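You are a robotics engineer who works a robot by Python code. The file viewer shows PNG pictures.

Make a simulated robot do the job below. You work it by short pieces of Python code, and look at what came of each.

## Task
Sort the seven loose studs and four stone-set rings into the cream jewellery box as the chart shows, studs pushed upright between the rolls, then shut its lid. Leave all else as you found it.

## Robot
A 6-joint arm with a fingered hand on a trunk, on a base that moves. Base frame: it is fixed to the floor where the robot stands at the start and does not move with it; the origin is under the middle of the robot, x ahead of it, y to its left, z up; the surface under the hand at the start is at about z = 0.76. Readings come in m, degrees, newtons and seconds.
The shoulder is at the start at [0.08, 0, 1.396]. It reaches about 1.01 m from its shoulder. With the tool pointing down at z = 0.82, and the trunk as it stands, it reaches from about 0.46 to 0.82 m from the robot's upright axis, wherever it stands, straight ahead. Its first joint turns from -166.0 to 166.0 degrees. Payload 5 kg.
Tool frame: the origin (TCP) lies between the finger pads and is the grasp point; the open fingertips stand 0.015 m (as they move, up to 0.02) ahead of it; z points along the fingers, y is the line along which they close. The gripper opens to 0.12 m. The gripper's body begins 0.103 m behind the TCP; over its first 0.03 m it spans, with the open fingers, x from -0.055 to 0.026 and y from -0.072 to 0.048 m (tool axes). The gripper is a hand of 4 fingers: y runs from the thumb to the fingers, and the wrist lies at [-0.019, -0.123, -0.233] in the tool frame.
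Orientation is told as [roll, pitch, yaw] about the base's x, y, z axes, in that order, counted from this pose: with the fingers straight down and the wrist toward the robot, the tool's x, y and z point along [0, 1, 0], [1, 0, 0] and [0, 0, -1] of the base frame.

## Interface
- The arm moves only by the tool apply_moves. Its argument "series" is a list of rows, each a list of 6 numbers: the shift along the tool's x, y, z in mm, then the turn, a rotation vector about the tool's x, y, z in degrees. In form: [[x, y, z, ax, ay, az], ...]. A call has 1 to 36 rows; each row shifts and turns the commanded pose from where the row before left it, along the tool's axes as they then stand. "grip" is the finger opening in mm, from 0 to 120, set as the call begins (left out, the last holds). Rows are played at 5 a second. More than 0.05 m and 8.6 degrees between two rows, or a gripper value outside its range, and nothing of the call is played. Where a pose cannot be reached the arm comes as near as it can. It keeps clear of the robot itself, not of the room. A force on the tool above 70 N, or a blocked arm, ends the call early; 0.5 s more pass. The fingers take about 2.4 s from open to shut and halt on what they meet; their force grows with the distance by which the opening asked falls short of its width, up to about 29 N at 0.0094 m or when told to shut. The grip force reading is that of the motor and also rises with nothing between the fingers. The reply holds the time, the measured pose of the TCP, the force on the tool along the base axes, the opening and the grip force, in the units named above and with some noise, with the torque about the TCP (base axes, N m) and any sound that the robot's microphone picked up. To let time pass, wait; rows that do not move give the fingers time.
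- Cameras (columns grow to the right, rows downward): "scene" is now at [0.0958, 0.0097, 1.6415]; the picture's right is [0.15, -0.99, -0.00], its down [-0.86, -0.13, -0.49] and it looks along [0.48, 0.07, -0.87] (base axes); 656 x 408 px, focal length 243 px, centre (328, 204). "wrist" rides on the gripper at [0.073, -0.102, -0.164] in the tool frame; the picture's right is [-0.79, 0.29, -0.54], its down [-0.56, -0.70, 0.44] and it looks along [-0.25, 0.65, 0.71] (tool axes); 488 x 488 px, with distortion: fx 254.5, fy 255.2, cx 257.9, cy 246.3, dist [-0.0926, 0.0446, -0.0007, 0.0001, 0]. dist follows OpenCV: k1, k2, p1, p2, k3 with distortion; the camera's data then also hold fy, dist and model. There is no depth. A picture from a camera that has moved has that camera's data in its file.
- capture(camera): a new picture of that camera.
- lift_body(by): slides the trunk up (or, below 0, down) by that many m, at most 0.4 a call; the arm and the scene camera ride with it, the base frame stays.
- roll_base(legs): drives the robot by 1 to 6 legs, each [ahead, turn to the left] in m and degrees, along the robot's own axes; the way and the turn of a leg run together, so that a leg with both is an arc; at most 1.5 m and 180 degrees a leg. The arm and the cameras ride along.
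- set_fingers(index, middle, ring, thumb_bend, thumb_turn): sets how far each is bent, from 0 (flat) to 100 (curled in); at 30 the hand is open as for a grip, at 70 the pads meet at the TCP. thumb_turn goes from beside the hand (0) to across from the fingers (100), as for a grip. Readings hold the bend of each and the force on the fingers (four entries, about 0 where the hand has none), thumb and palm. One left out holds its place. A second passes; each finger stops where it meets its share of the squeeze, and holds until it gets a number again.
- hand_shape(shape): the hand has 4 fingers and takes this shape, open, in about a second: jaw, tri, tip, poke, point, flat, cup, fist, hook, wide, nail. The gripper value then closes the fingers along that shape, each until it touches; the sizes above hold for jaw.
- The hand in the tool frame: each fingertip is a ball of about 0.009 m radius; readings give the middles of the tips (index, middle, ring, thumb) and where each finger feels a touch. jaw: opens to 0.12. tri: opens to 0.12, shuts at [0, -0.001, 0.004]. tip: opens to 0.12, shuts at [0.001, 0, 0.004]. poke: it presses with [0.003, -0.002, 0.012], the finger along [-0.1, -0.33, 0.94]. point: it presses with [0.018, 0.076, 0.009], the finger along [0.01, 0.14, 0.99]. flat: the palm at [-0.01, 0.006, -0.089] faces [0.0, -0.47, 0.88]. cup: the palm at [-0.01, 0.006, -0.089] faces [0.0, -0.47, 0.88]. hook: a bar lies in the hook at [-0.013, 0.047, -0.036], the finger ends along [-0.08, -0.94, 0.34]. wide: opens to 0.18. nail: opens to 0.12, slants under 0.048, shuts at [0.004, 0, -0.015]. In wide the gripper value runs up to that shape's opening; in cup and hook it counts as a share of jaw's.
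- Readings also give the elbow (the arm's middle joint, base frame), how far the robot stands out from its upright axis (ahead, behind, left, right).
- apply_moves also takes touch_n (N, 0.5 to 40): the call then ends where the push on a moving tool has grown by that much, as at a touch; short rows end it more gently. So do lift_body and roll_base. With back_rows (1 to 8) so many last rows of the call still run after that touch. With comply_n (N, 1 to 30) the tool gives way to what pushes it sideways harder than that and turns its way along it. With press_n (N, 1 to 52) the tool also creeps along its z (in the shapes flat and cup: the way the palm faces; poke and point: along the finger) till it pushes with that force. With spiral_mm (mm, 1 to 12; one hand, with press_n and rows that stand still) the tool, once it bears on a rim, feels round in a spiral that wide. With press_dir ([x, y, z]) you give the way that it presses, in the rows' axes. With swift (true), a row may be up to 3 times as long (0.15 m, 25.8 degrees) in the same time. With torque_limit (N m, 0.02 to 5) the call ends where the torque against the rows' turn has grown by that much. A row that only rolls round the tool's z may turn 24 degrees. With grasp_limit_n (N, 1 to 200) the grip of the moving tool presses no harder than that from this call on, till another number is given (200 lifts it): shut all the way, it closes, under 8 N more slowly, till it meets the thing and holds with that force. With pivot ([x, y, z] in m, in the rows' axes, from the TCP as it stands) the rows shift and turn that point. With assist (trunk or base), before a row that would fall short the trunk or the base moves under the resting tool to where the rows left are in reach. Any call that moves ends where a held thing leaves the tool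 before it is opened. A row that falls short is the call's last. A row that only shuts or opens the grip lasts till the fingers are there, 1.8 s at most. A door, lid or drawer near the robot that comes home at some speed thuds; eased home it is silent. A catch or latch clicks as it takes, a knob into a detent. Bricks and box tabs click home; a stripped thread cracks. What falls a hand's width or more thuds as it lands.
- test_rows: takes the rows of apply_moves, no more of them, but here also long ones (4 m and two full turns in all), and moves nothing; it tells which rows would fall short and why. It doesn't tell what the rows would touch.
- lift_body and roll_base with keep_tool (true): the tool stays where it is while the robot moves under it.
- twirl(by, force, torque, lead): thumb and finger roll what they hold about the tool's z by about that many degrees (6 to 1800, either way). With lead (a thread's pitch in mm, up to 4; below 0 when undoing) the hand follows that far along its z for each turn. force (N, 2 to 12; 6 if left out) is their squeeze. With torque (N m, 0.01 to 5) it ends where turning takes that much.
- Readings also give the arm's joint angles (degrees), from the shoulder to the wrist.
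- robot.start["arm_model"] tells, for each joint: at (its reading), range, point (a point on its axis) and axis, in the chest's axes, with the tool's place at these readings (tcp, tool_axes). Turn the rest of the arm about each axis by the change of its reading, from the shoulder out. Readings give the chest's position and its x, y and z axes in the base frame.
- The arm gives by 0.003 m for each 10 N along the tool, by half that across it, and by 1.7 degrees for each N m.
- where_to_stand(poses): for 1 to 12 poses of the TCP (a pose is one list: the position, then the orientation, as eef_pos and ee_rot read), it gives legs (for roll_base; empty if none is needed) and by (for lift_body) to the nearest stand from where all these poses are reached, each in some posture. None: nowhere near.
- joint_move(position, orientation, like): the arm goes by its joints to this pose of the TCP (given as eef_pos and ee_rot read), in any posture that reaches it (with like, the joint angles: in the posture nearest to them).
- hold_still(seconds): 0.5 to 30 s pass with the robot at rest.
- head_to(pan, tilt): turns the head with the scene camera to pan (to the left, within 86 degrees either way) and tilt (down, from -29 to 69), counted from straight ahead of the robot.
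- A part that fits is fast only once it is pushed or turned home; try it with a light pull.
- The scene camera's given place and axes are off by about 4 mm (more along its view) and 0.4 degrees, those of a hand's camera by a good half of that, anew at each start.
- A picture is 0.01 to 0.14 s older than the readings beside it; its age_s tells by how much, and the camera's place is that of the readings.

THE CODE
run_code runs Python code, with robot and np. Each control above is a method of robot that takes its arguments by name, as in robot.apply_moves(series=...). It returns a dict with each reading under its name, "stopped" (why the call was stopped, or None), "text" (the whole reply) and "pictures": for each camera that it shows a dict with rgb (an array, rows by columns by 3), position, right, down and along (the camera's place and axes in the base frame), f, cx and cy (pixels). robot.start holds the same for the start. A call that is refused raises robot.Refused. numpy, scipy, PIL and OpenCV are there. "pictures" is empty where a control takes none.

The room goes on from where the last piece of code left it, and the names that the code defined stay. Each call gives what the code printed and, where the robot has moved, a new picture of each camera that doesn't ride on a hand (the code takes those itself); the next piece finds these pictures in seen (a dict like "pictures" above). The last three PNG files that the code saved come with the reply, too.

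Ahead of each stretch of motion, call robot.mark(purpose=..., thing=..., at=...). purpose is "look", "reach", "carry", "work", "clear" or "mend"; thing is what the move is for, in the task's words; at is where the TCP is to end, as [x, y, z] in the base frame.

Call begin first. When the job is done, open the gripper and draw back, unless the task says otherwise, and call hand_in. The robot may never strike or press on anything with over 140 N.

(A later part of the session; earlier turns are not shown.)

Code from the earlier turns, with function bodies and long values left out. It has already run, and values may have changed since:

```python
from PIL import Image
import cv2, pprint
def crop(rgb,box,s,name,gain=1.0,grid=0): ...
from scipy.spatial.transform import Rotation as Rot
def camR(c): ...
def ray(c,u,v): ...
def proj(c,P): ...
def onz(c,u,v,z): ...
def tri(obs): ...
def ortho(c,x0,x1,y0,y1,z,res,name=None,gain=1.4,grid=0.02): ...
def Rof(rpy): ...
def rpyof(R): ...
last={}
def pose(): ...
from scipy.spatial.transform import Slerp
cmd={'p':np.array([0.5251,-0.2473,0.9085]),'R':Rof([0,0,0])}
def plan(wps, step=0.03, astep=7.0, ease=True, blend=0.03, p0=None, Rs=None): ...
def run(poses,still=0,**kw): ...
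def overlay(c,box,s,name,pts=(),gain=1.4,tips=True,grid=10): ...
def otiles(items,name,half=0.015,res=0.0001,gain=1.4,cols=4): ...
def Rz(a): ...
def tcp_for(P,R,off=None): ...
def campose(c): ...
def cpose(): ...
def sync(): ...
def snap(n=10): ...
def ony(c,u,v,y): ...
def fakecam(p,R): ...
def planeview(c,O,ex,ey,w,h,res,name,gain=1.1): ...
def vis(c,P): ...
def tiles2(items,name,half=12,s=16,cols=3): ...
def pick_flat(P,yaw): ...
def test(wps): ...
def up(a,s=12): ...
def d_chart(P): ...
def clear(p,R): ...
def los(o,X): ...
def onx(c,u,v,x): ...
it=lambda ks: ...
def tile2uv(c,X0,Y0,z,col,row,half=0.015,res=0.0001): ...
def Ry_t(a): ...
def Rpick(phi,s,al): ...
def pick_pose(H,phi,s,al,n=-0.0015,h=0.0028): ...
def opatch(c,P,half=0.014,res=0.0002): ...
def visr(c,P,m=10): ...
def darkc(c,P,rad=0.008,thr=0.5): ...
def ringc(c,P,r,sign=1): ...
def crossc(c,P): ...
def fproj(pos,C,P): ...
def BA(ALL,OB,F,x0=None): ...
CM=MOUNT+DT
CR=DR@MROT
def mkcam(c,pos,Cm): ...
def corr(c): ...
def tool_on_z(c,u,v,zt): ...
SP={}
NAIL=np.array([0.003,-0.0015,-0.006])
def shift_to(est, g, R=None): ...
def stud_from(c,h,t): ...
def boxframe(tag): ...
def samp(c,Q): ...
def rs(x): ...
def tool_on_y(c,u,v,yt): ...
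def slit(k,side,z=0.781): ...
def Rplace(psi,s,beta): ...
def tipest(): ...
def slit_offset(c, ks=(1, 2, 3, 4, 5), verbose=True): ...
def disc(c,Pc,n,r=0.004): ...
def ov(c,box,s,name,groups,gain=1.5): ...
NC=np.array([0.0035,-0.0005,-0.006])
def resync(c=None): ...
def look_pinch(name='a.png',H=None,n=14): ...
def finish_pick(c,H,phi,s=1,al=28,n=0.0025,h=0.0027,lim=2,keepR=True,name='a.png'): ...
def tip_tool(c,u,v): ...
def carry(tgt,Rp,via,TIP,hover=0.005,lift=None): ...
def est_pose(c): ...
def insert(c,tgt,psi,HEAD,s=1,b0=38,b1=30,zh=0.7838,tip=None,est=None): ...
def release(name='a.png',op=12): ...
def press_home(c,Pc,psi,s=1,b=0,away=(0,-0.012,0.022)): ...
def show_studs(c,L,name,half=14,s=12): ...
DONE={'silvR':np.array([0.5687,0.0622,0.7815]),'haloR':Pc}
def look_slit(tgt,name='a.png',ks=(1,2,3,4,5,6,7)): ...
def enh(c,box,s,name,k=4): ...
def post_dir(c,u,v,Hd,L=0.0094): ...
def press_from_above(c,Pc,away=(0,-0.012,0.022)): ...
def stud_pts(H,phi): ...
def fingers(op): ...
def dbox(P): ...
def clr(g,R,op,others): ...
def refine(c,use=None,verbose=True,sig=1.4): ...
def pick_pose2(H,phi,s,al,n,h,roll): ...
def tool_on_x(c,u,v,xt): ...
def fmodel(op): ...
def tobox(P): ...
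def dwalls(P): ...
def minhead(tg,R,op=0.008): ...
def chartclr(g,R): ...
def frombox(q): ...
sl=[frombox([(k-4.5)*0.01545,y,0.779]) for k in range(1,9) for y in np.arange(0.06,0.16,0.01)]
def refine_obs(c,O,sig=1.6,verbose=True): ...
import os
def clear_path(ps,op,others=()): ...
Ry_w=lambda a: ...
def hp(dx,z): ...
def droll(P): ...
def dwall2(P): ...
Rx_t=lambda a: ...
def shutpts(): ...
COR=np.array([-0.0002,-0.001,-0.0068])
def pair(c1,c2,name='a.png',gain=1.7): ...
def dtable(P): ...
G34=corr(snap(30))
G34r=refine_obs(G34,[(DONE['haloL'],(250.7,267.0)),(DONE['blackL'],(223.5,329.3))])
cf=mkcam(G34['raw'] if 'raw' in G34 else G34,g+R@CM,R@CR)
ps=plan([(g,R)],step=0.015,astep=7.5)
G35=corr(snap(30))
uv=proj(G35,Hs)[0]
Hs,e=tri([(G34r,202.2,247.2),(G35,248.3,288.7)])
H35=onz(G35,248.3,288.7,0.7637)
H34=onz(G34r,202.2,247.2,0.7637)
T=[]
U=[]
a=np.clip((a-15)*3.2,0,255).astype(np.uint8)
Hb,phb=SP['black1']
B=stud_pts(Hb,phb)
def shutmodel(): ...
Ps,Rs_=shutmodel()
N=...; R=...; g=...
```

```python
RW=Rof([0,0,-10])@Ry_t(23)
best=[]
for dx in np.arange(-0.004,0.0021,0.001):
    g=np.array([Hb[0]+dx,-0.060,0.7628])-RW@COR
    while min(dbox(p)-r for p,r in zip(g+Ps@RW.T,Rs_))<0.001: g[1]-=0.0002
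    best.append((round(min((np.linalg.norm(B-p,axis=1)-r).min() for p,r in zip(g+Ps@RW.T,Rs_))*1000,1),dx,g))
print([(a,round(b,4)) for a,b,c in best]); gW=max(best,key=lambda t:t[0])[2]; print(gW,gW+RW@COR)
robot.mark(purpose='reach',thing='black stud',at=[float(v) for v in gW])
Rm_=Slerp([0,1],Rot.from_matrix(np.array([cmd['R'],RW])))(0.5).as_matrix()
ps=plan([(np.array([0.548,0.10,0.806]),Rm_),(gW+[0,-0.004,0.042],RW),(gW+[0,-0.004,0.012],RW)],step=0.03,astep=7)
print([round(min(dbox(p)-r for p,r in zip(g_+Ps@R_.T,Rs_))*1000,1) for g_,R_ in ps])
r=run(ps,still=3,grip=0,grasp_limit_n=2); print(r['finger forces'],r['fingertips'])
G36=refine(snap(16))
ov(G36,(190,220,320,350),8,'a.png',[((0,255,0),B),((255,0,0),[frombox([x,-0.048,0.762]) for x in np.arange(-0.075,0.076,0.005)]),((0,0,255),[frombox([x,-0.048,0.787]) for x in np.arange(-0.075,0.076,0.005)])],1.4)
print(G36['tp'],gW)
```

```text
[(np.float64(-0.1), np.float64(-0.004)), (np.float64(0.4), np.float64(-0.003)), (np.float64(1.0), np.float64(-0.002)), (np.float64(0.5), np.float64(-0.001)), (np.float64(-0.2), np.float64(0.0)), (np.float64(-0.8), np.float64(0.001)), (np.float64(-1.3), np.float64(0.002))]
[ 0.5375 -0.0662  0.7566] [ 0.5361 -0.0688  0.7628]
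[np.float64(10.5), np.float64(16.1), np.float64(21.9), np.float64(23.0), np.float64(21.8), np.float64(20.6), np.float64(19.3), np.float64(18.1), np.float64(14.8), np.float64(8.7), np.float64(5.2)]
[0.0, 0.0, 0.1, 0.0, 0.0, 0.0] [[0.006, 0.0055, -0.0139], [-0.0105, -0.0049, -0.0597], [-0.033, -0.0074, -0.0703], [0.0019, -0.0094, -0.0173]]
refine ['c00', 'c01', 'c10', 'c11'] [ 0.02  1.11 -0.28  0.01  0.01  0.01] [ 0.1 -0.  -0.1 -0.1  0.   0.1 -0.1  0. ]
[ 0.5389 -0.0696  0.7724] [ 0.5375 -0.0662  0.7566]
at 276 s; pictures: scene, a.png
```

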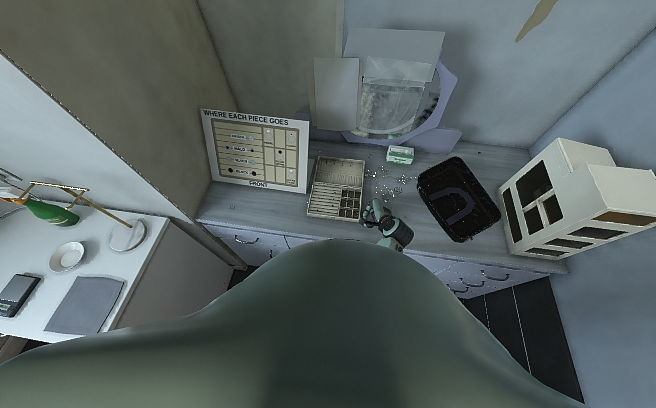

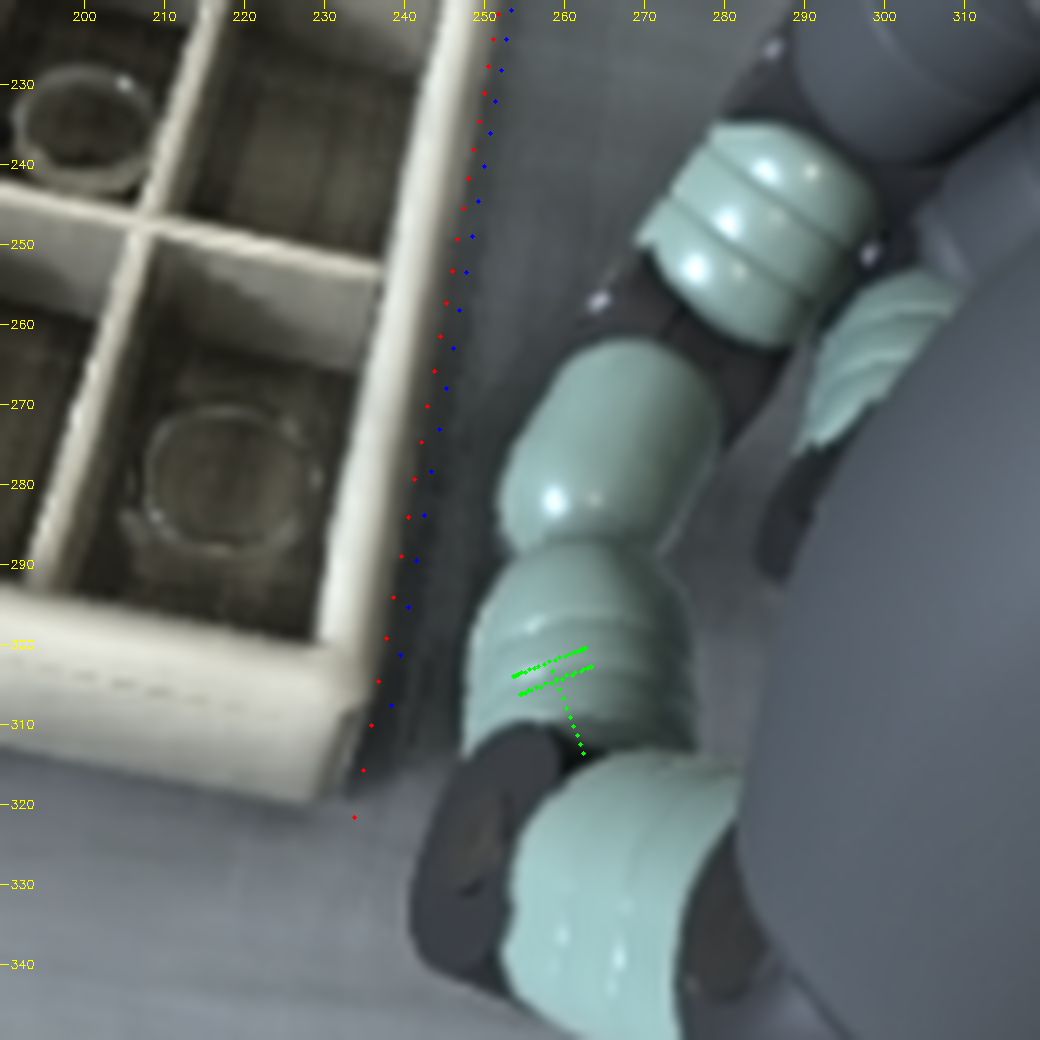

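```python
off=cmd['p']-G36['tp']; dR=cmd['R']@G36['tR'].T; print(off,last['eef_pos'])
off[2]=cmd['p'][2]-(G36['tp'][2]*0.7+last['eef_pos'][2]*0.3)
g0=gW+[0,0.0012,0]
r=run([(g0+off+[0,-0.001,0.010],dR@RW),(g0+off+[0,0,0.005],dR@RW),(g0+off+[0,0,0.002],dR@RW),(g0+off+[0,-0.0005,0.0003],dR@RW)],still=1)
print(r['finger forces'],r.get('touch'),r['ft_force'],np.array(r['eef_pos'])+Rof(r['ee_rot'])@COR)
if max(r['finger forces'])<2.5:
    C=g0+RW@COR+[0,-0.0005,0.0003]; ps=[]; psi=-10.
    for i,(ds,dpsi) in enumerate([(2,0),(3.5,0),(5,0),(6,0),(6,-1),(6,-3),(6,-6),(6,-7),(6,-7),(6,-7),(6,-7),(6,-7),(5,-6),(3,-3)]):
        a=np.radians(psi+dpsi/2-90); C=C+ds/1000*np.array([np.cos(a),np.sin(a),0]); psi+=dpsi
        R=Rof([0,0,psi])@Ry_t(23); ps.append((C-R@COR+off,dR@R))
    print(C,psi)
    robot.mark(purpose='work',thing='black stud',at=[float(v) for v in ps[-1][0]])
    r=run(ps,still=1); print(r['finger forces'],r.get('touch'),r['ft_force'],np.array(r['eef_pos'])+Rof(r['ee_rot'])@COR)
G37=refine(snap(16)); crop(G37['rgb'],(190,220,320,350),8,'a.png',1.4,10)
```

```text
[-0.0014 -0.0006 -0.0037] [0.5387, -0.0697, 0.7718]
[0.1, 0.0, 0.0, 0.1, 0.0, 0.0] None [-0.2, 0.3, -0.7] [ 0.5364 -0.0689  0.7617]
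[ 0.5042 -0.1293  0.7631] -64.0
[0.1, 0.0, 0.1, 0.0, 0.0, 0.0] None [0.2, 0.8, -0.8] [ 0.5041 -0.1289  0.7635]
refine ['bd', 'bh', 'c00', 'c01', 'c11', 'r2'] [ 0.38 -0.58 -0.49 -0.04 -0.    0.03] [ 0.1 -0.  -0.1 -0.1  0.1 -0.  -0.1  0.1  0.   0.1 -0.1 -0.2]
at 280 s; pictures: scene, a.png
```

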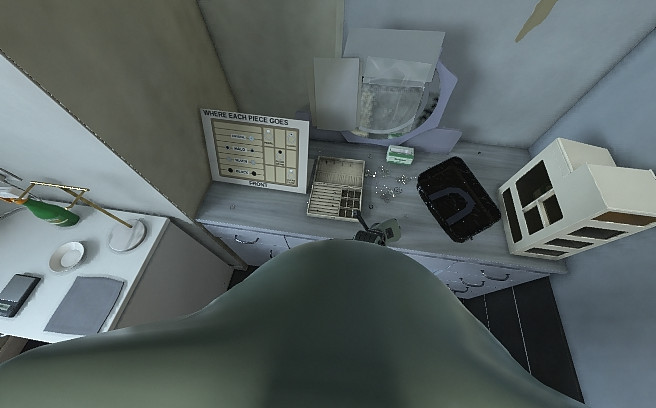

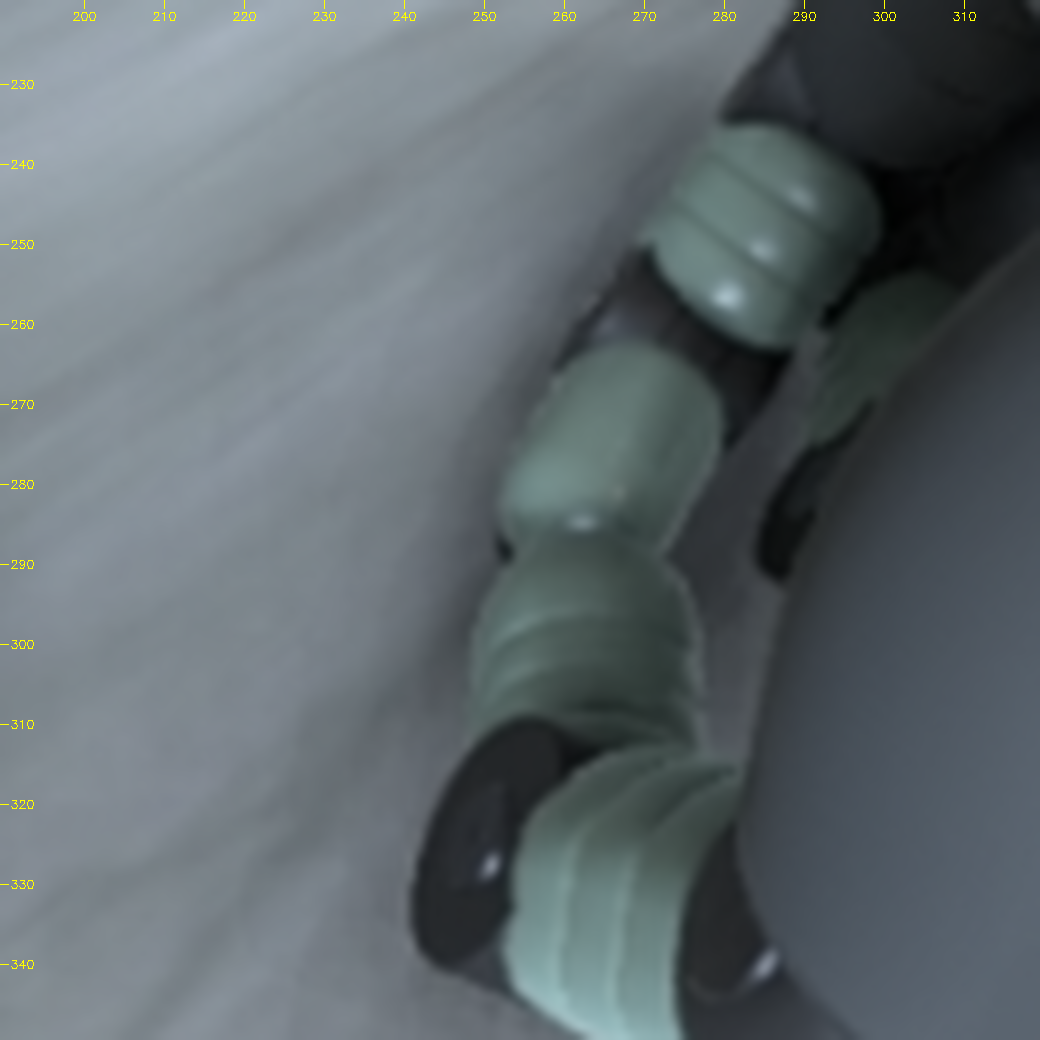

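```python
ortho(G37,0.45,0.62,-0.2,-0.03,0.762,0.00025,'b.png',1.5)
Cn=np.array([0.504,-0.129,0]); Hg=Cn+0.0065*np.array([np.cos(np.radians(-154)),np.sin(np.radians(-154)),0])+[0,0,0.7637]
R=Rof([0,0,10])@Ry_t(18); u=np.array([np.cos(np.radians(100)),np.sin(np.radians(100)),0]); N=Hg-0.016*u+[0,0,0.014]; g=N-R@NAIL
p=cmd['p'].copy(); Rc=cmd['R']; back=np.array([np.cos(np.radians(26)),np.sin(np.radians(26)),0])
robot.mark(purpose='reach',thing='black stud',at=[float(v) for v in g])
run([(p+0.002*back+[0,0,0.002],Rc),(p+0.003*back+[0,0,0.008],Rc)])
ps=plan([(p+0.003*back+[0,0,0.014],Rc),(g+off,R)],step=0.012,astep=8)
print(clear_path(ps,0.02).T)
r=run(ps,still=3,grip=21)
G38=refine(snap(20)); overlay(G38,(205,265,285,325),14,'a.png',tips=False,pts=[Hg],gain=1.6)
```

```text
[[  38.3   43.9   51.8   59.1   65.6   71.1   75.8   80.5   80.7   80.1   79.7   78.9]
 [1000.  1000.  1000.  1000.  1000.  1000.  1000.  1000.  1000.  1000.  1000.  1000. ]
 [  10.    12.2   12.2   12.2   12.2   12.2   12.2   12.3   12.4   12.5   12.6   12.6]]
refine ['bh', 'c00', 'c01', 'c10', 'c11'] [-0.35  0.12  0.47  0.   -0.01  0.01] [ 0.1 -0.  -0.1 -0.1 -0.   0.1  0.  -0.  -0.  -0. ]
at 284 s; pictures: scene, b.png, a.png
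```

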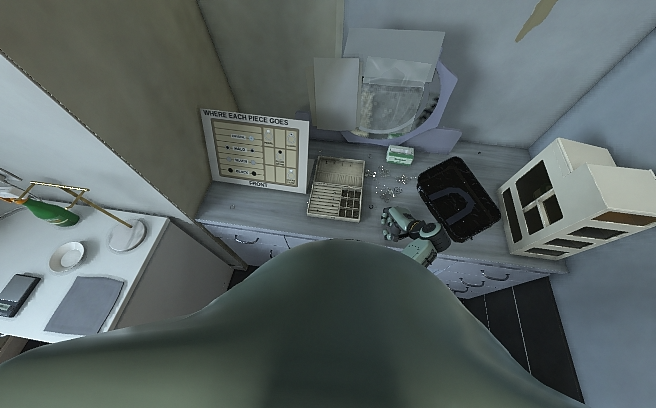

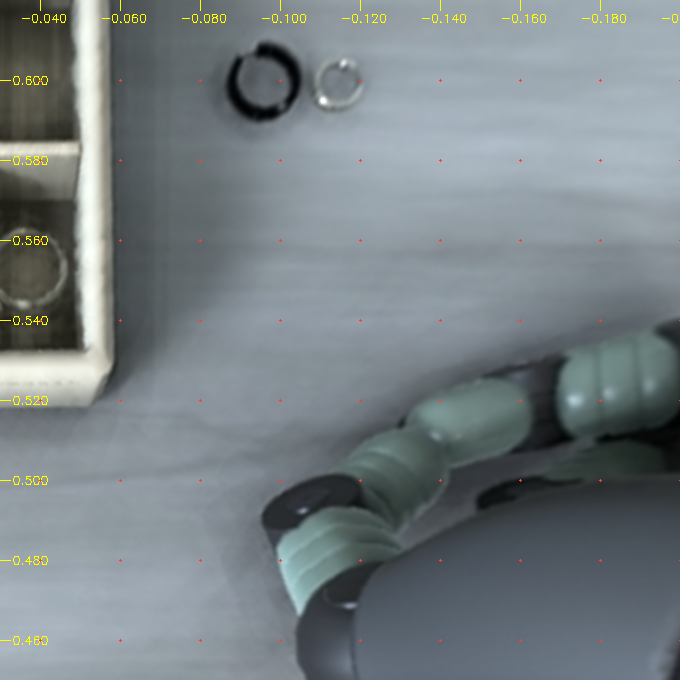

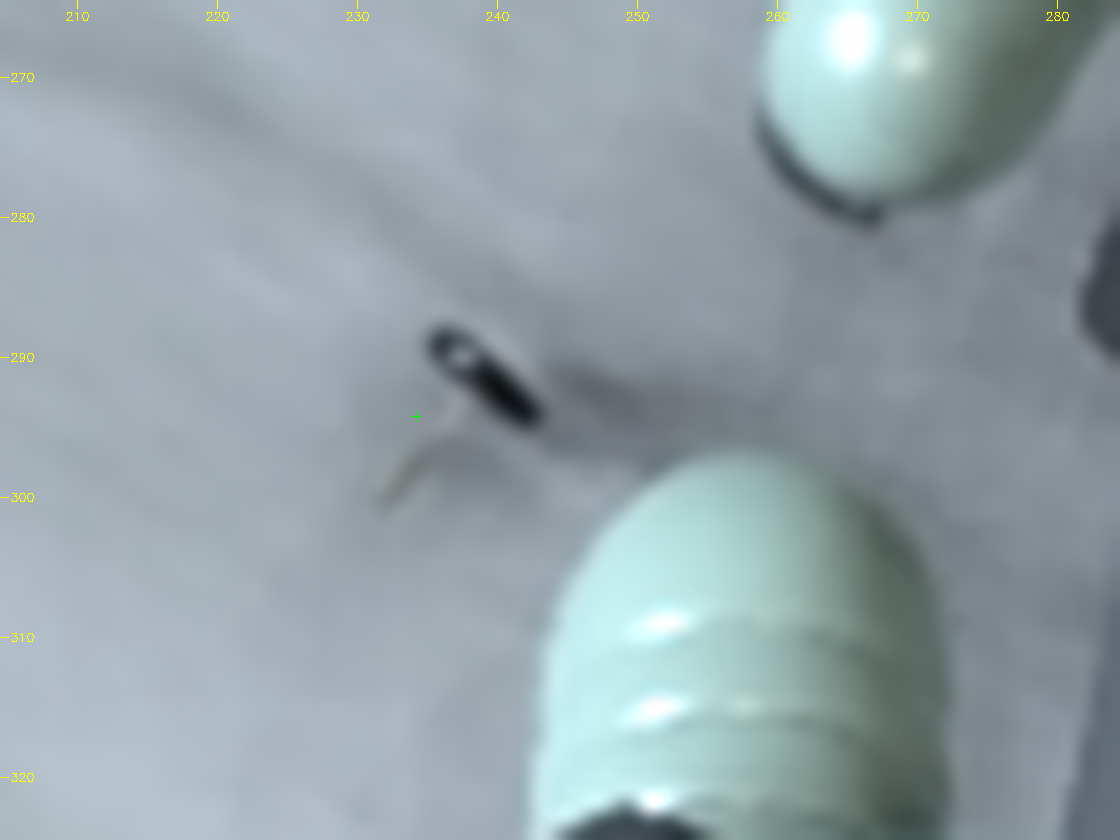

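```python
Hb,phb,Lb=stud_from(G38,(239.1,291.4),(231.5,301.2)); print(Hb,phb,Lb); SP['black1']=(Hb,phb)
gP,RP=pick_pose(Hb,phb,1,28,0.0022,0.0032); print(test([(gP+[0,0,0.01],RP),(gP,RP)]),clear_path([(gP,RP)],0.02))
tgt=slit(1,'R'); print(tgt)
HEAD=np.array([0.0018,-0.0015,-0.008])
for psi in(-90,-75,-60,-45,60,75,90,105,120):
    L=[]
    for b in(28,35,41):
        Rp=Rplace(psi,1,b); z,g=minhead(tgt,Rp); t=test([(g,Rp)]).split('\n')[0]
        L.append((b,round(float(z),4),round(chartclr(g,Rp)*1000),'ok' if 'every' in t else t[25:80]))
    print(psi,L)
```

```text
[ 0.5029 -0.1339  0.7637] 174.66812712212862 0.010309263905046984
every row is in reach
fingertips at the last pose, as now bent (base frame): [[0.507, -0.111, 0.775], [0.537, -0.138, 0.804], [0.561, -0.144, 0.803], [0.505, -0.151, 0.777]] [[  13.3 1000.     0.8]]
[0.5378 0.0609 0.781 ]
-90 [(28, 0.7856, 10, 'row 1: joint 5 at its end (1 is at the shoulder); short'), (35, 0.7862, -2, 'row 1: joint 5 at its end (1 is at the shoulder); short'), (41, 0.787, -4, 'row 1: joint 5 at its end (1 is at the shoulder); short')]
-75 [(28, 0.7856, 27, 'ok'), (35, 0.7862, 8, 'row 1: joint 5 at its end (1 is at the shoulder); short'), (41, 0.787, -7, 'ok')]
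-60 [(28, 0.7856, 55, 'ok'), (35, 0.7862, 38, 'ok'), (41, 0.787, 26, 'ok')]
-45 [(28, 0.7876, 84, 'ok'), (35, 0.788, 69, 'ok'), (41, 0.7886, 58, 'ok')]
60 [(28, 0.7902, 106, 'ok'), (35, 0.7912, 107, 'ok'), (41, 0.7922, 107, 'ok')]
75 [(28, 0.7886, 114, 'ok'), (35, 0.79, 116, 'ok'), (41, 0.791, 117, 'ok')]
90 [(28, 0.7856, 124, 'ok'), (35, 0.7878, 126, 'ok'), (41, 0.7896, 127, 'ok')]
105 [(28, 0.7912, 135, 'ok'), (35, 0.7924, 136, 'ok'), (41, 0.7934, 137, 'ok')]
120 [(28, 0.793, 144, 'ok'), (35, 0.794, 145, 'ok'), (41, 0.7948, 146, 'ok')]
at 284 s; pictures: scene
```

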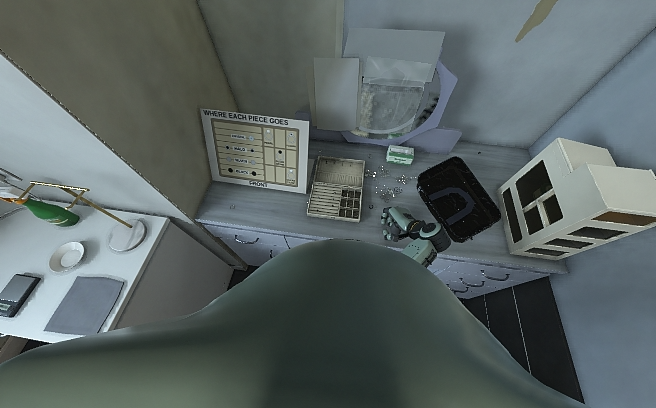

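```python
off=cmd['p']-G38['tp']; print(off)
robot.mark(purpose='reach',thing='black stud',at=[float(v) for v in gP])
ps=plan([(gP+off+[0,0,0.012],RP)],step=0.012,astep=8)+[(gP+off+[0,0,0.008],RP),(gP+off+[0,0,0.005],RP)]
print(clear_path(ps,0.021,[stud_pts(Hb,phb)]).T)
r=run(ps,still=3); print(r['finger forces'])
G39=refine(snap(20)); ov(G39,(240,278,280,310),24,'a.png',[((0,255,0),stud_pts(Hb,phb))],1.8); crop(G39['rgb'],(240,278,280,310),24,'b.png',1.8,5)
print(G39['tp']+G39['tR']@NAIL,np.array(last['eef_pos'])+Rof(last['ee_rot'])@NAIL)
```

```text
[-0.001  -0.0015 -0.0044]
[[75.9 70.7 63.2 55.1 47.3 40.  33.2 27.3 22.1 18.7 17.  15.4 14.6]
 [15.1 13.6 11.8 10.4  9.7  9.7  9.4  9.1  9.8 10.9 11.7 10.2  8.8]
 [12.5 12.  11.5 11.  10.5 10.1  9.7  9.3  9.   8.7  8.4  4.4  1.4]]
[0.0, 0.0, 0.0, 0.0, 0.1, 0.0]
refine [] [0. 0. 0. 0. 0. 0.] []
[ 0.5009 -0.135   0.7694] [ 0.5013 -0.1339  0.7678]
at 287 s; pictures: scene, a.png, b.png
```

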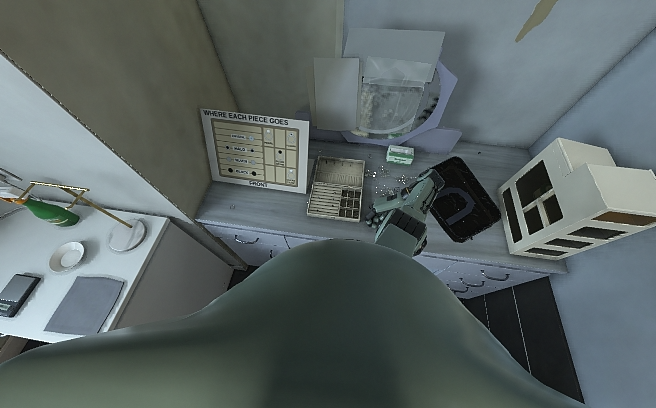

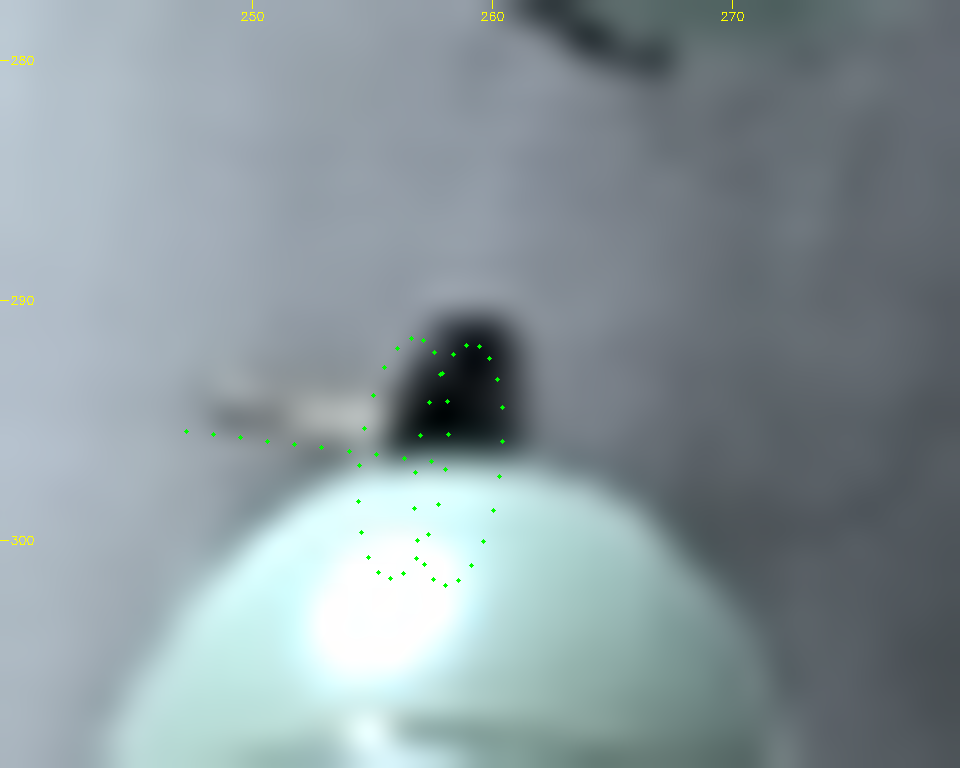

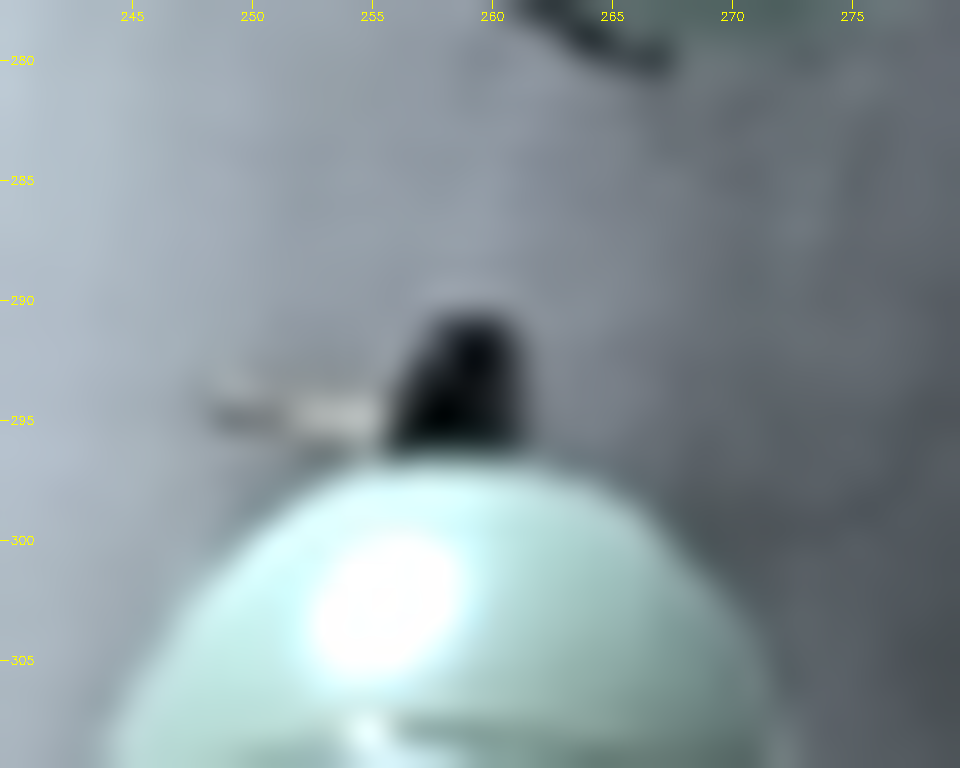

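```python
G39b=mkcam(G39['raw'],G39['position']+np.array([0,0,-0.001]),camR(G39))
Hb2,pb2,L2=stud_from(G39b,(258.4,295.4),(248.0,294.2)); print(Hb2,pb2,L2)
c1,c2=finish_pick(G39b,Hb2,(pb2+phb)/2,1,28,n=0.0024,h=0.0032)
```

```text
[ 0.5034 -0.1331  0.7637] 174.95513727619172 0.00913186290983214
move [-0.      0.0021 -0.0052] 0.43918540060162264
down [0.0, 0.0, 0.0, 0.0, 0.0, 0.1] [0.32, 0.04, -0.2]
nail-H [-1.6894 -0.8948 -0.5226]
closed 0.0016 [1.6, 0.0, 0.0, 0.0, 1.5, 0.0] [[0.0029, 0.0009, -0.0094], None, None, [0.0025, -0.0074, -0.0082]]
at 290 s; pictures: scene, a.png
```

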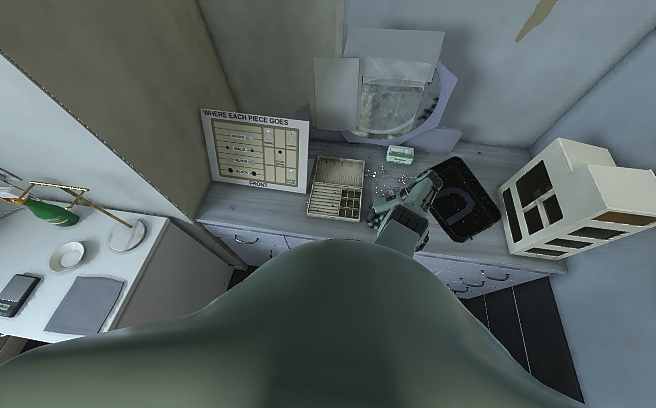

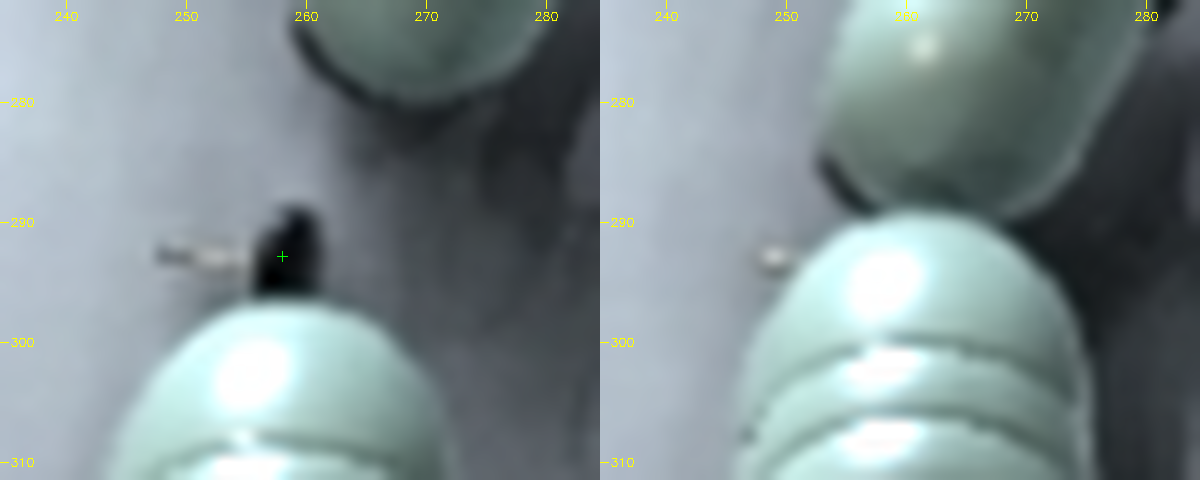

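```python
HEAD=np.array([0.0025,-0.0028,-0.0086]); TIP=tip_tool(c2,247.7,292.3); print(TIP,np.linalg.norm(TIP-HEAD),post_dir(c2,247.7,292.3,HEAD,0.0094)[0])
TIP=(TIP+post_dir(c2,247.7,292.3,HEAD,0.0094)[0][0])/2
for b in(38,33,28): print(b,(Rplace(90,1,b)@(TIP-HEAD)*1000).round(1),minhead(tgt,Rplace(90,1,b))[0])
Rp=Rplace(90,1,33)
robot.mark(purpose='carry',thing='black stud',at=[float(v) for v in np.array([tgt[0],tgt[1],0.786])-Rp@HEAD])
Rm_=Slerp([0,1],Rot.from_matrix(np.array([cmd['R'],Rp])))(0.55).as_matrix()
via=[(np.array([0.522,-0.04,0.812]),Rm_)]
gq=tgt-Rp@TIP; p0=cmd['p']
ps=plan([(p0+[0,0,0.035],cmd['R'])]+via+[(gq+[0,0,0.028],Rp),(gq+[0,0,0.007],Rp)],step=0.03,astep=7.5)
print(clear_path(ps,0.002)[:,0],test(ps).split('\n')[0])
g=carry(tgt,Rp,via,TIP,hover=0.007)
G40=refine(snap(20))
print('tip',G40['tp']+G40['tR']@TIP,np.array(last['eef_pos'])+Rof(last['ee_rot'])@TIP,tgt)
overlay(G40,(225,270,280,315),18,'a.png',tips=False,pts=[tgt+[0,y,-0.001] for y in(-0.01,0,0.01)],gain=1.4)
ov(G40,(170,170,330,350),6,'b.png',[((255,255,0),sl),((0,255,0),list(DONE.values()))],1.2)
```

```text
[ 0.0075 -0.0009 -0.0005] 0.00971469584358573 (array([ 0.0076, -0.0012, -0.0009]), array([0.5454, 0.1755, 0.8196]))
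38 [ 0.9  1.8 -9.3] 0.7873999999999995
33 [ 0.1  1.8 -9.4] 0.7861999999999997
28 [-0.7  1.8 -9.4] 0.7857999999999997
[20.7 29.1 27.2 22.7 21.9 25.9 28.  27.4 26.3 24.6 15.5  3.6] would fall short: row 3, 4 (row 3: joint 5 at its end (1 is at the shoulder); short by 0.013 m and 5.0 degrees; another posture of the arm reaches the last pose; with assist the robot looks for a place from which the rows are in reach)
  >> out of reach, approached as far as the arm can: row 4 (row 4: joint 5 at its end (1 is at the shoulder); short by 0.004 m and 1.0 degrees)
0.0016 [1.3, 0.0, 0.0, 0.0, 1.3, 0.1] [[0.001, 0.0008, -0.0078], None, None, [0.0019, -0.0078, -0.0071]]
refine ['bd'] [-0.35 -0.82 -0.25 -0.01  0.01 -0.  ] [-0.  0.]
tip [ 0.4964 -0.1246  0.7927] [ 0.4972 -0.1232  0.7925] [0.5378 0.0609 0.781 ]
at 291 s; pictures: scene, a.png, b.png
```

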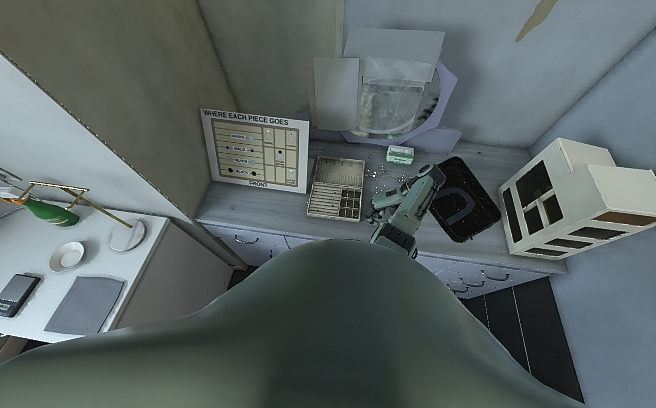

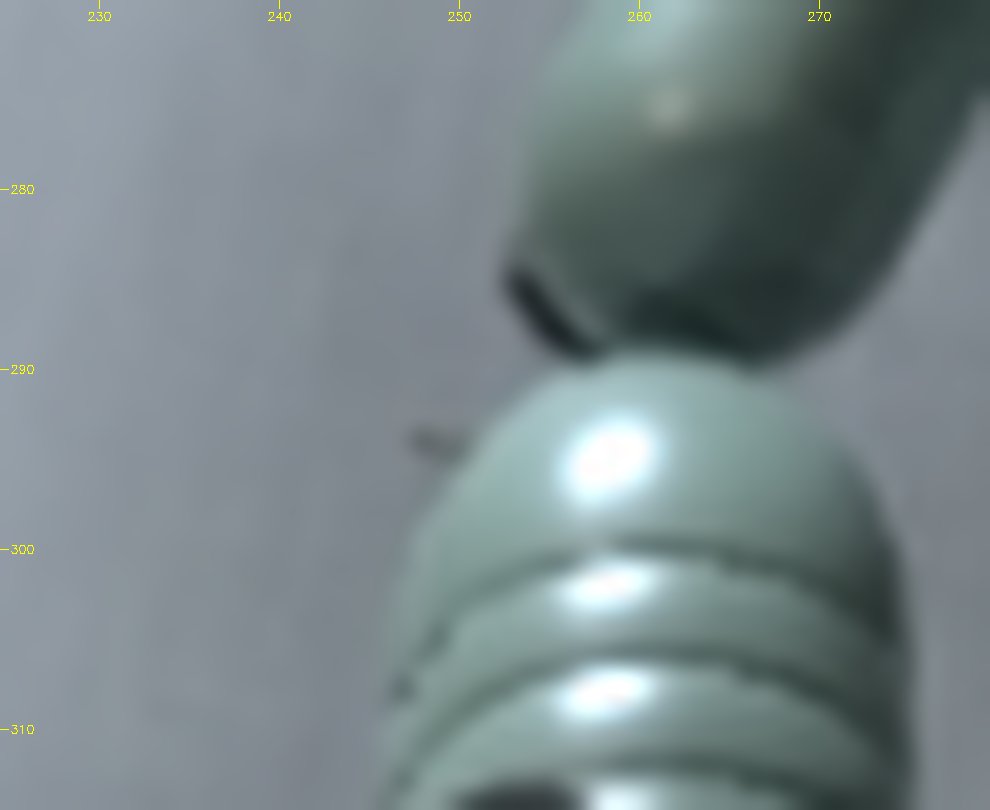

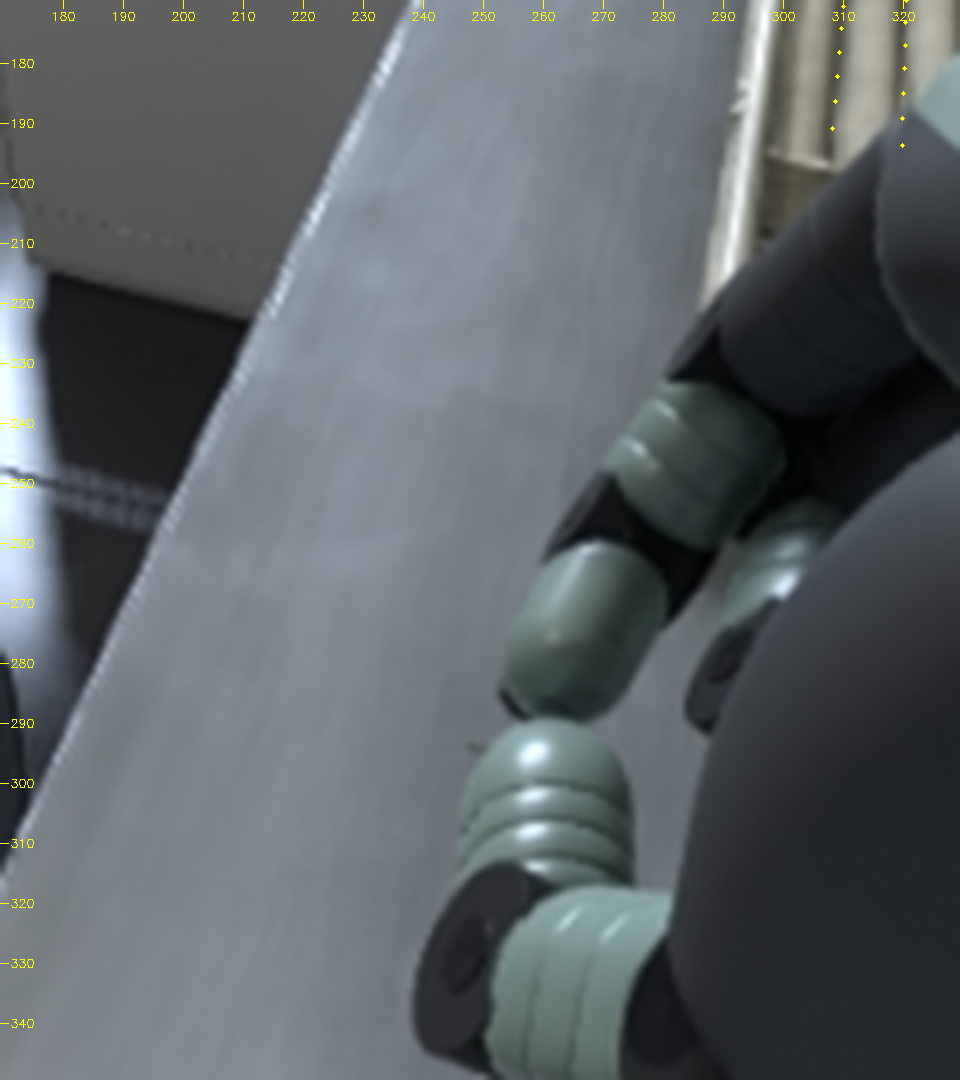

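```python
_run0=run
def run(poses,still=0,**kw):
    r=_run0(poses,still,**kw)
    if 'out of reach' in r['text']: sync(); print('SHORT: resynced')
    return r
sync(); print(cmd['p'],rpyof(cmd['R']),last['joint angles'])
HEAD=np.array([0.002,-0.003,-0.008]); TIP=post_dir(G40,247.3,293.8,HEAD,0.0094)[0][0]; print(TIP,(Rp@(TIP-HEAD)*1000).round(1))
gq=tgt-Rp@TIP; p0=cmd['p'].copy(); sl_=Slerp([0,1],Rot.from_matrix(np.array([cmd['R'],Rp])))
ps=plan([(p0+[0.003,0.012,0.004],sl_(0.25).as_matrix()),(np.array([0.515,-0.05,0.808]),sl_(0.7).as_matrix()),(gq+[0,-0.004,0.024],Rp),(gq+[0,0,0.007],Rp)],step=0.03,astep=7.5)
print(clear_path(ps,0.002)[:,0],test(ps))
```

```text
[ 0.5034 -0.1234  0.7891] [25.5891 -0.0451 84.8363] [25.8, 33.6, 0.0, 48.1, 29.2, -115.3, -97.2]
[ 0.0072 -0.0021 -0.0002] [-0.2  0.9 -9.4]
[30.7 29.7 26.6 23.7 22.2 23.5 24.  22.4 21.8 21.1 14.3  3.8] would fall short: row 2 (row 2: joint 5 at its end (1 is at the shoulder); short by 0.006 m and 6.0 degrees; another posture of the arm reaches the last pose; with assist the robot looks for a place from which the rows are in reach)
fingertips at the last pose, as now bent (base frame): [[0.532, 0.072, 0.8], [0.521, 0.06, 0.847], [0.535, 0.057, 0.867], [0.532, 0.05, 0.804]]
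at 291 s; pictures: scene
```

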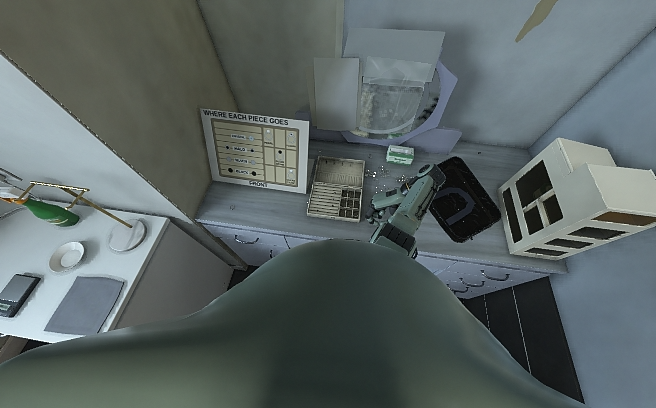

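```python
for psi1,psi2 in((78,75),(72,70),(66,68),(60,62)):
    ps=plan([(p0+[0.003,0.012,0.004],Rplace(psi1,1,-16)),(np.array([0.515,-0.05,0.808]),Rplace(psi2,1,10)),(gq+[0,-0.004,0.024],Rp),(gq+[0,0,0.007],Rp)],step=0.03,astep=7.5)
    t=test(ps).split('\n')[0]; print(psi1,psi2,len(ps),clear_path(ps,0.002)[:,0].min(),t[:150])
    if 'every' in t: break
for b in(36,33,30,28):
    R_=Rplace(90,1,b); print(b,test(ps+[(np.array([tgt[0],tgt[1],0.785])-R_@HEAD,R_)]).split('\n')[0][:100])
for psi in(90,80):
  for b in(0,5,10,15):
    R_=Rplace(psi,1,b); print('press',psi,b,test(ps+[(np.array([tgt[0],tgt[1],0.7815])-R_@NC,R_)]).split('\n')[0][:100])
```

```text
78 75 11 3.8 every row is in reach
36 every row is in reach
33 every row is in reach
30 every row is in reach
28 every row is in reach
press 90 0 every row is in reach
press 90 5 every row is in reach
press 90 10 every row is in reach
press 90 15 every row is in reach
press 80 0 every row is in reach
press 80 5 every row is in reach
press 80 10 every row is in reach
press 80 15 every row is in reach
at 291 s; pictures: scene
```

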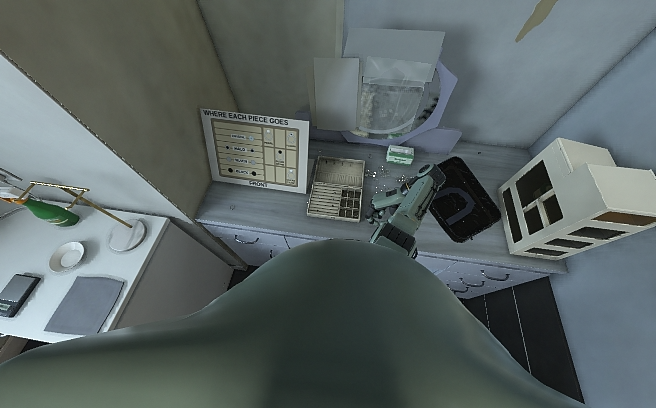

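```python
robot.mark(purpose='carry',thing='black stud',at=[float(v) for v in np.array([tgt[0],tgt[1],0.786])-Rp@HEAD])
r=run(ps,still=3); print(r['opening'],r['finger forces'],r.get('touch'),r['joint angles'])
G41=refine(snap(20))
print('tip',G41['tp']+G41['tR']@TIP,np.array(last['eef_pos'])+Rof(last['ee_rot'])@TIP,tgt)
overlay(G41,(225,270,280,315),18,'a.png',tips=False,pts=[tgt+[0,y,-0.001] for y in(-0.01,0,0.01)],gain=1.4)
ov(G41,(170,170,330,350),6,'b.png',[((255,255,0),sl),((0,255,0),list(DONE.values()))],1.2)
```

```text
0.0016 [1.1, 0.0, 0.0, 0.1, 1.2, 0.0] [[0.0009, 0.001, -0.0085], None, None, [0.0017, -0.0069, -0.0073]] [9.4, -2.9, 0.0, 101.2, 42.9, -76.9, -112.3]
refine ['c00', 'c01', 'c10', 'c11'] [-0.7  -0.43 -0.99 -0.01  0.03 -0.01] [-0.1  0.   0.1 -0.1 -0.   0.  -0.1  0.1]
tip [0.5376 0.0594 0.7865] [0.538  0.0619 0.788 ] [0.5378 0.0609 0.781 ]
at 294 s; pictures: scene, a.png, b.png
```

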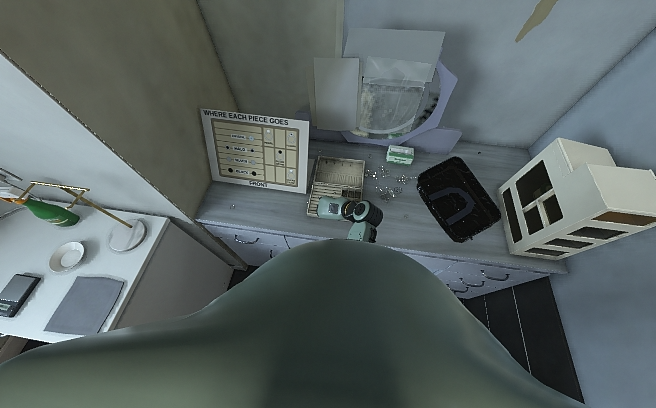

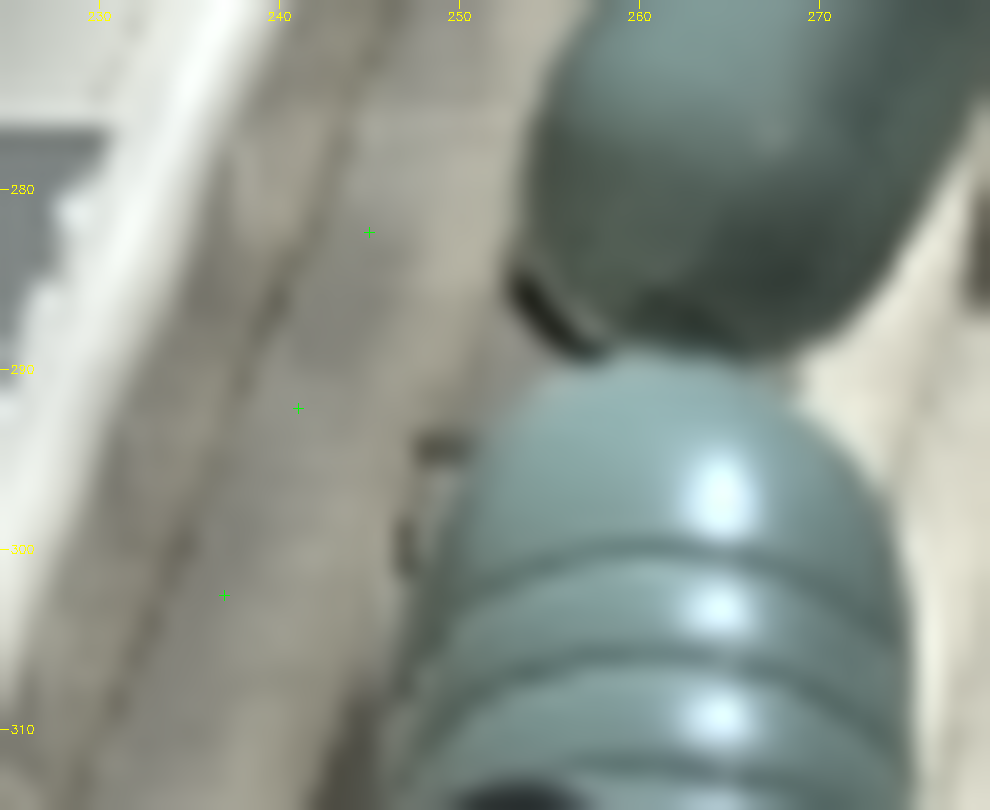

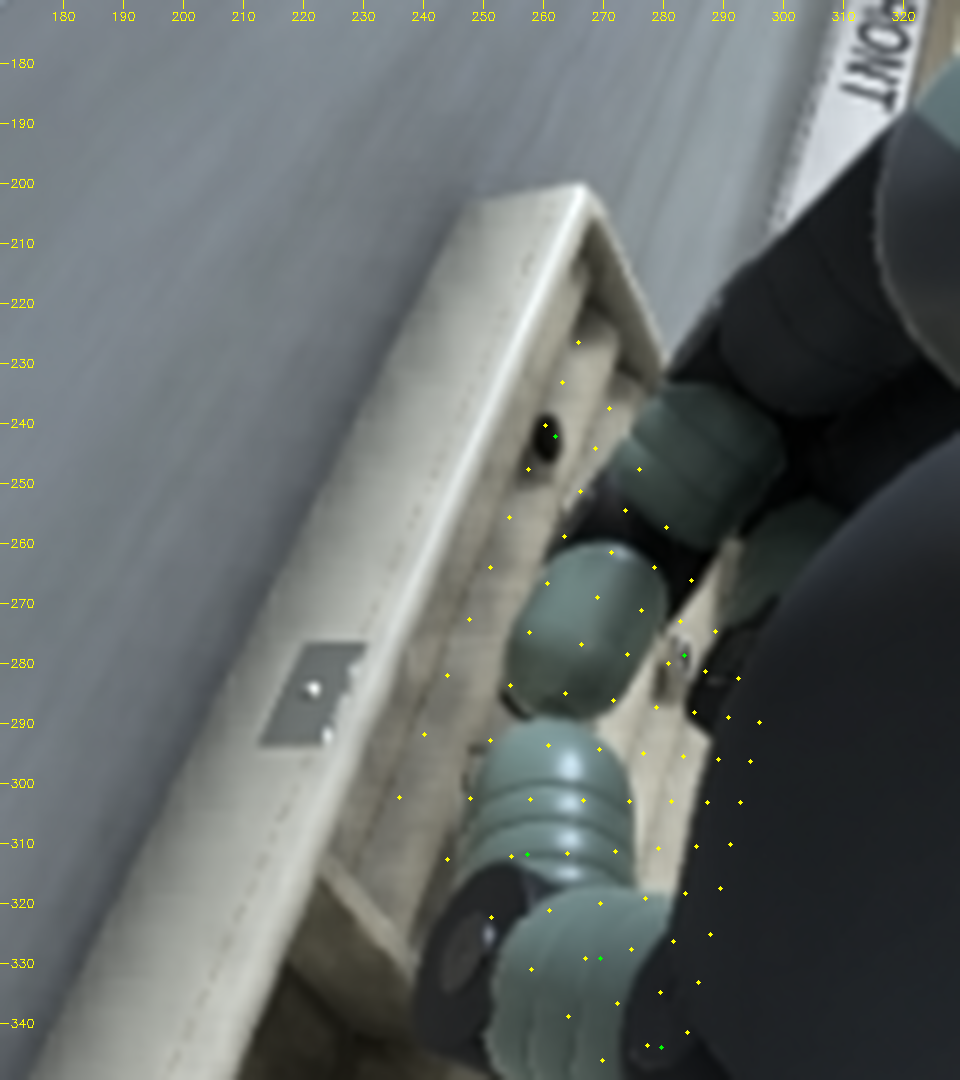

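```python
G41r=refine_obs(corr(G41['raw']),[(DONE['blackL'],(260.7,242.4))]); print(G41r['tp'],G41['tp'],last['eef_pos'])
est=(G41r['tp']+G41['tp']+np.array(last['eef_pos']))/3; print(est+G41['tR']@TIP)
G42=insert(G41,np.array([0.5378,0.0605,0.781]),90,HEAD,b0=33,b1=31,zh=0.7864,est=est)
p=cmd['p'].copy(); R=cmd['R']
if last['mean force'][2]<0.8:
    r=run([(p-[0,0,z],R) for z in (0.0006,0.0012,0.0018,0.0024)],touch_n=1.0); print(r['finger forces'],r.get('touch'),r['ft_force'],np.array(r['eef_pos'])+Rof(r['ee_rot'])@HEAD)
G42=corr(snap(14)); overlay(G42,(225,270,280,315),18,'a.png',tips=False,pts=[tgt+[0,y,-0.001] for y in(-0.01,0,0.01)],gain=1.6)
```

```text
refine [-0.2   0.16 -0.01  0.    0.    0.  ] [-0. -0.]
[0.5444 0.0621 0.7912] [0.5439 0.0615 0.7902] [0.5442, 0.064, 0.7917]
[0.5379 0.0604 0.7873]
[1.2, 0.0, 0.1, 0.0, 1.2, 0.1] [[0.0013, 0.0003, -0.0082], None, None, [0.0012, -0.0071, -0.007]] [0.35, -0.3, 0.16]
head [0.5374 0.0615 0.7868] [0.5377 0.0607 0.7867]
STOP stopped in row 3: the force on the tool changed by as much as was asked; the commanded pose now lies on the row's line, as far along as the tool got
[1.9, 0.0, 0.0, 0.1, 1.3, 0.0] [[0.0039, 0.0016, -0.007], None, None, [0.0008, -0.0075, -0.0067]] [0.2, -0.5, 1.5] [0.5377 0.0607 0.7863]
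at 297 s; pictures: scene, a.png
```

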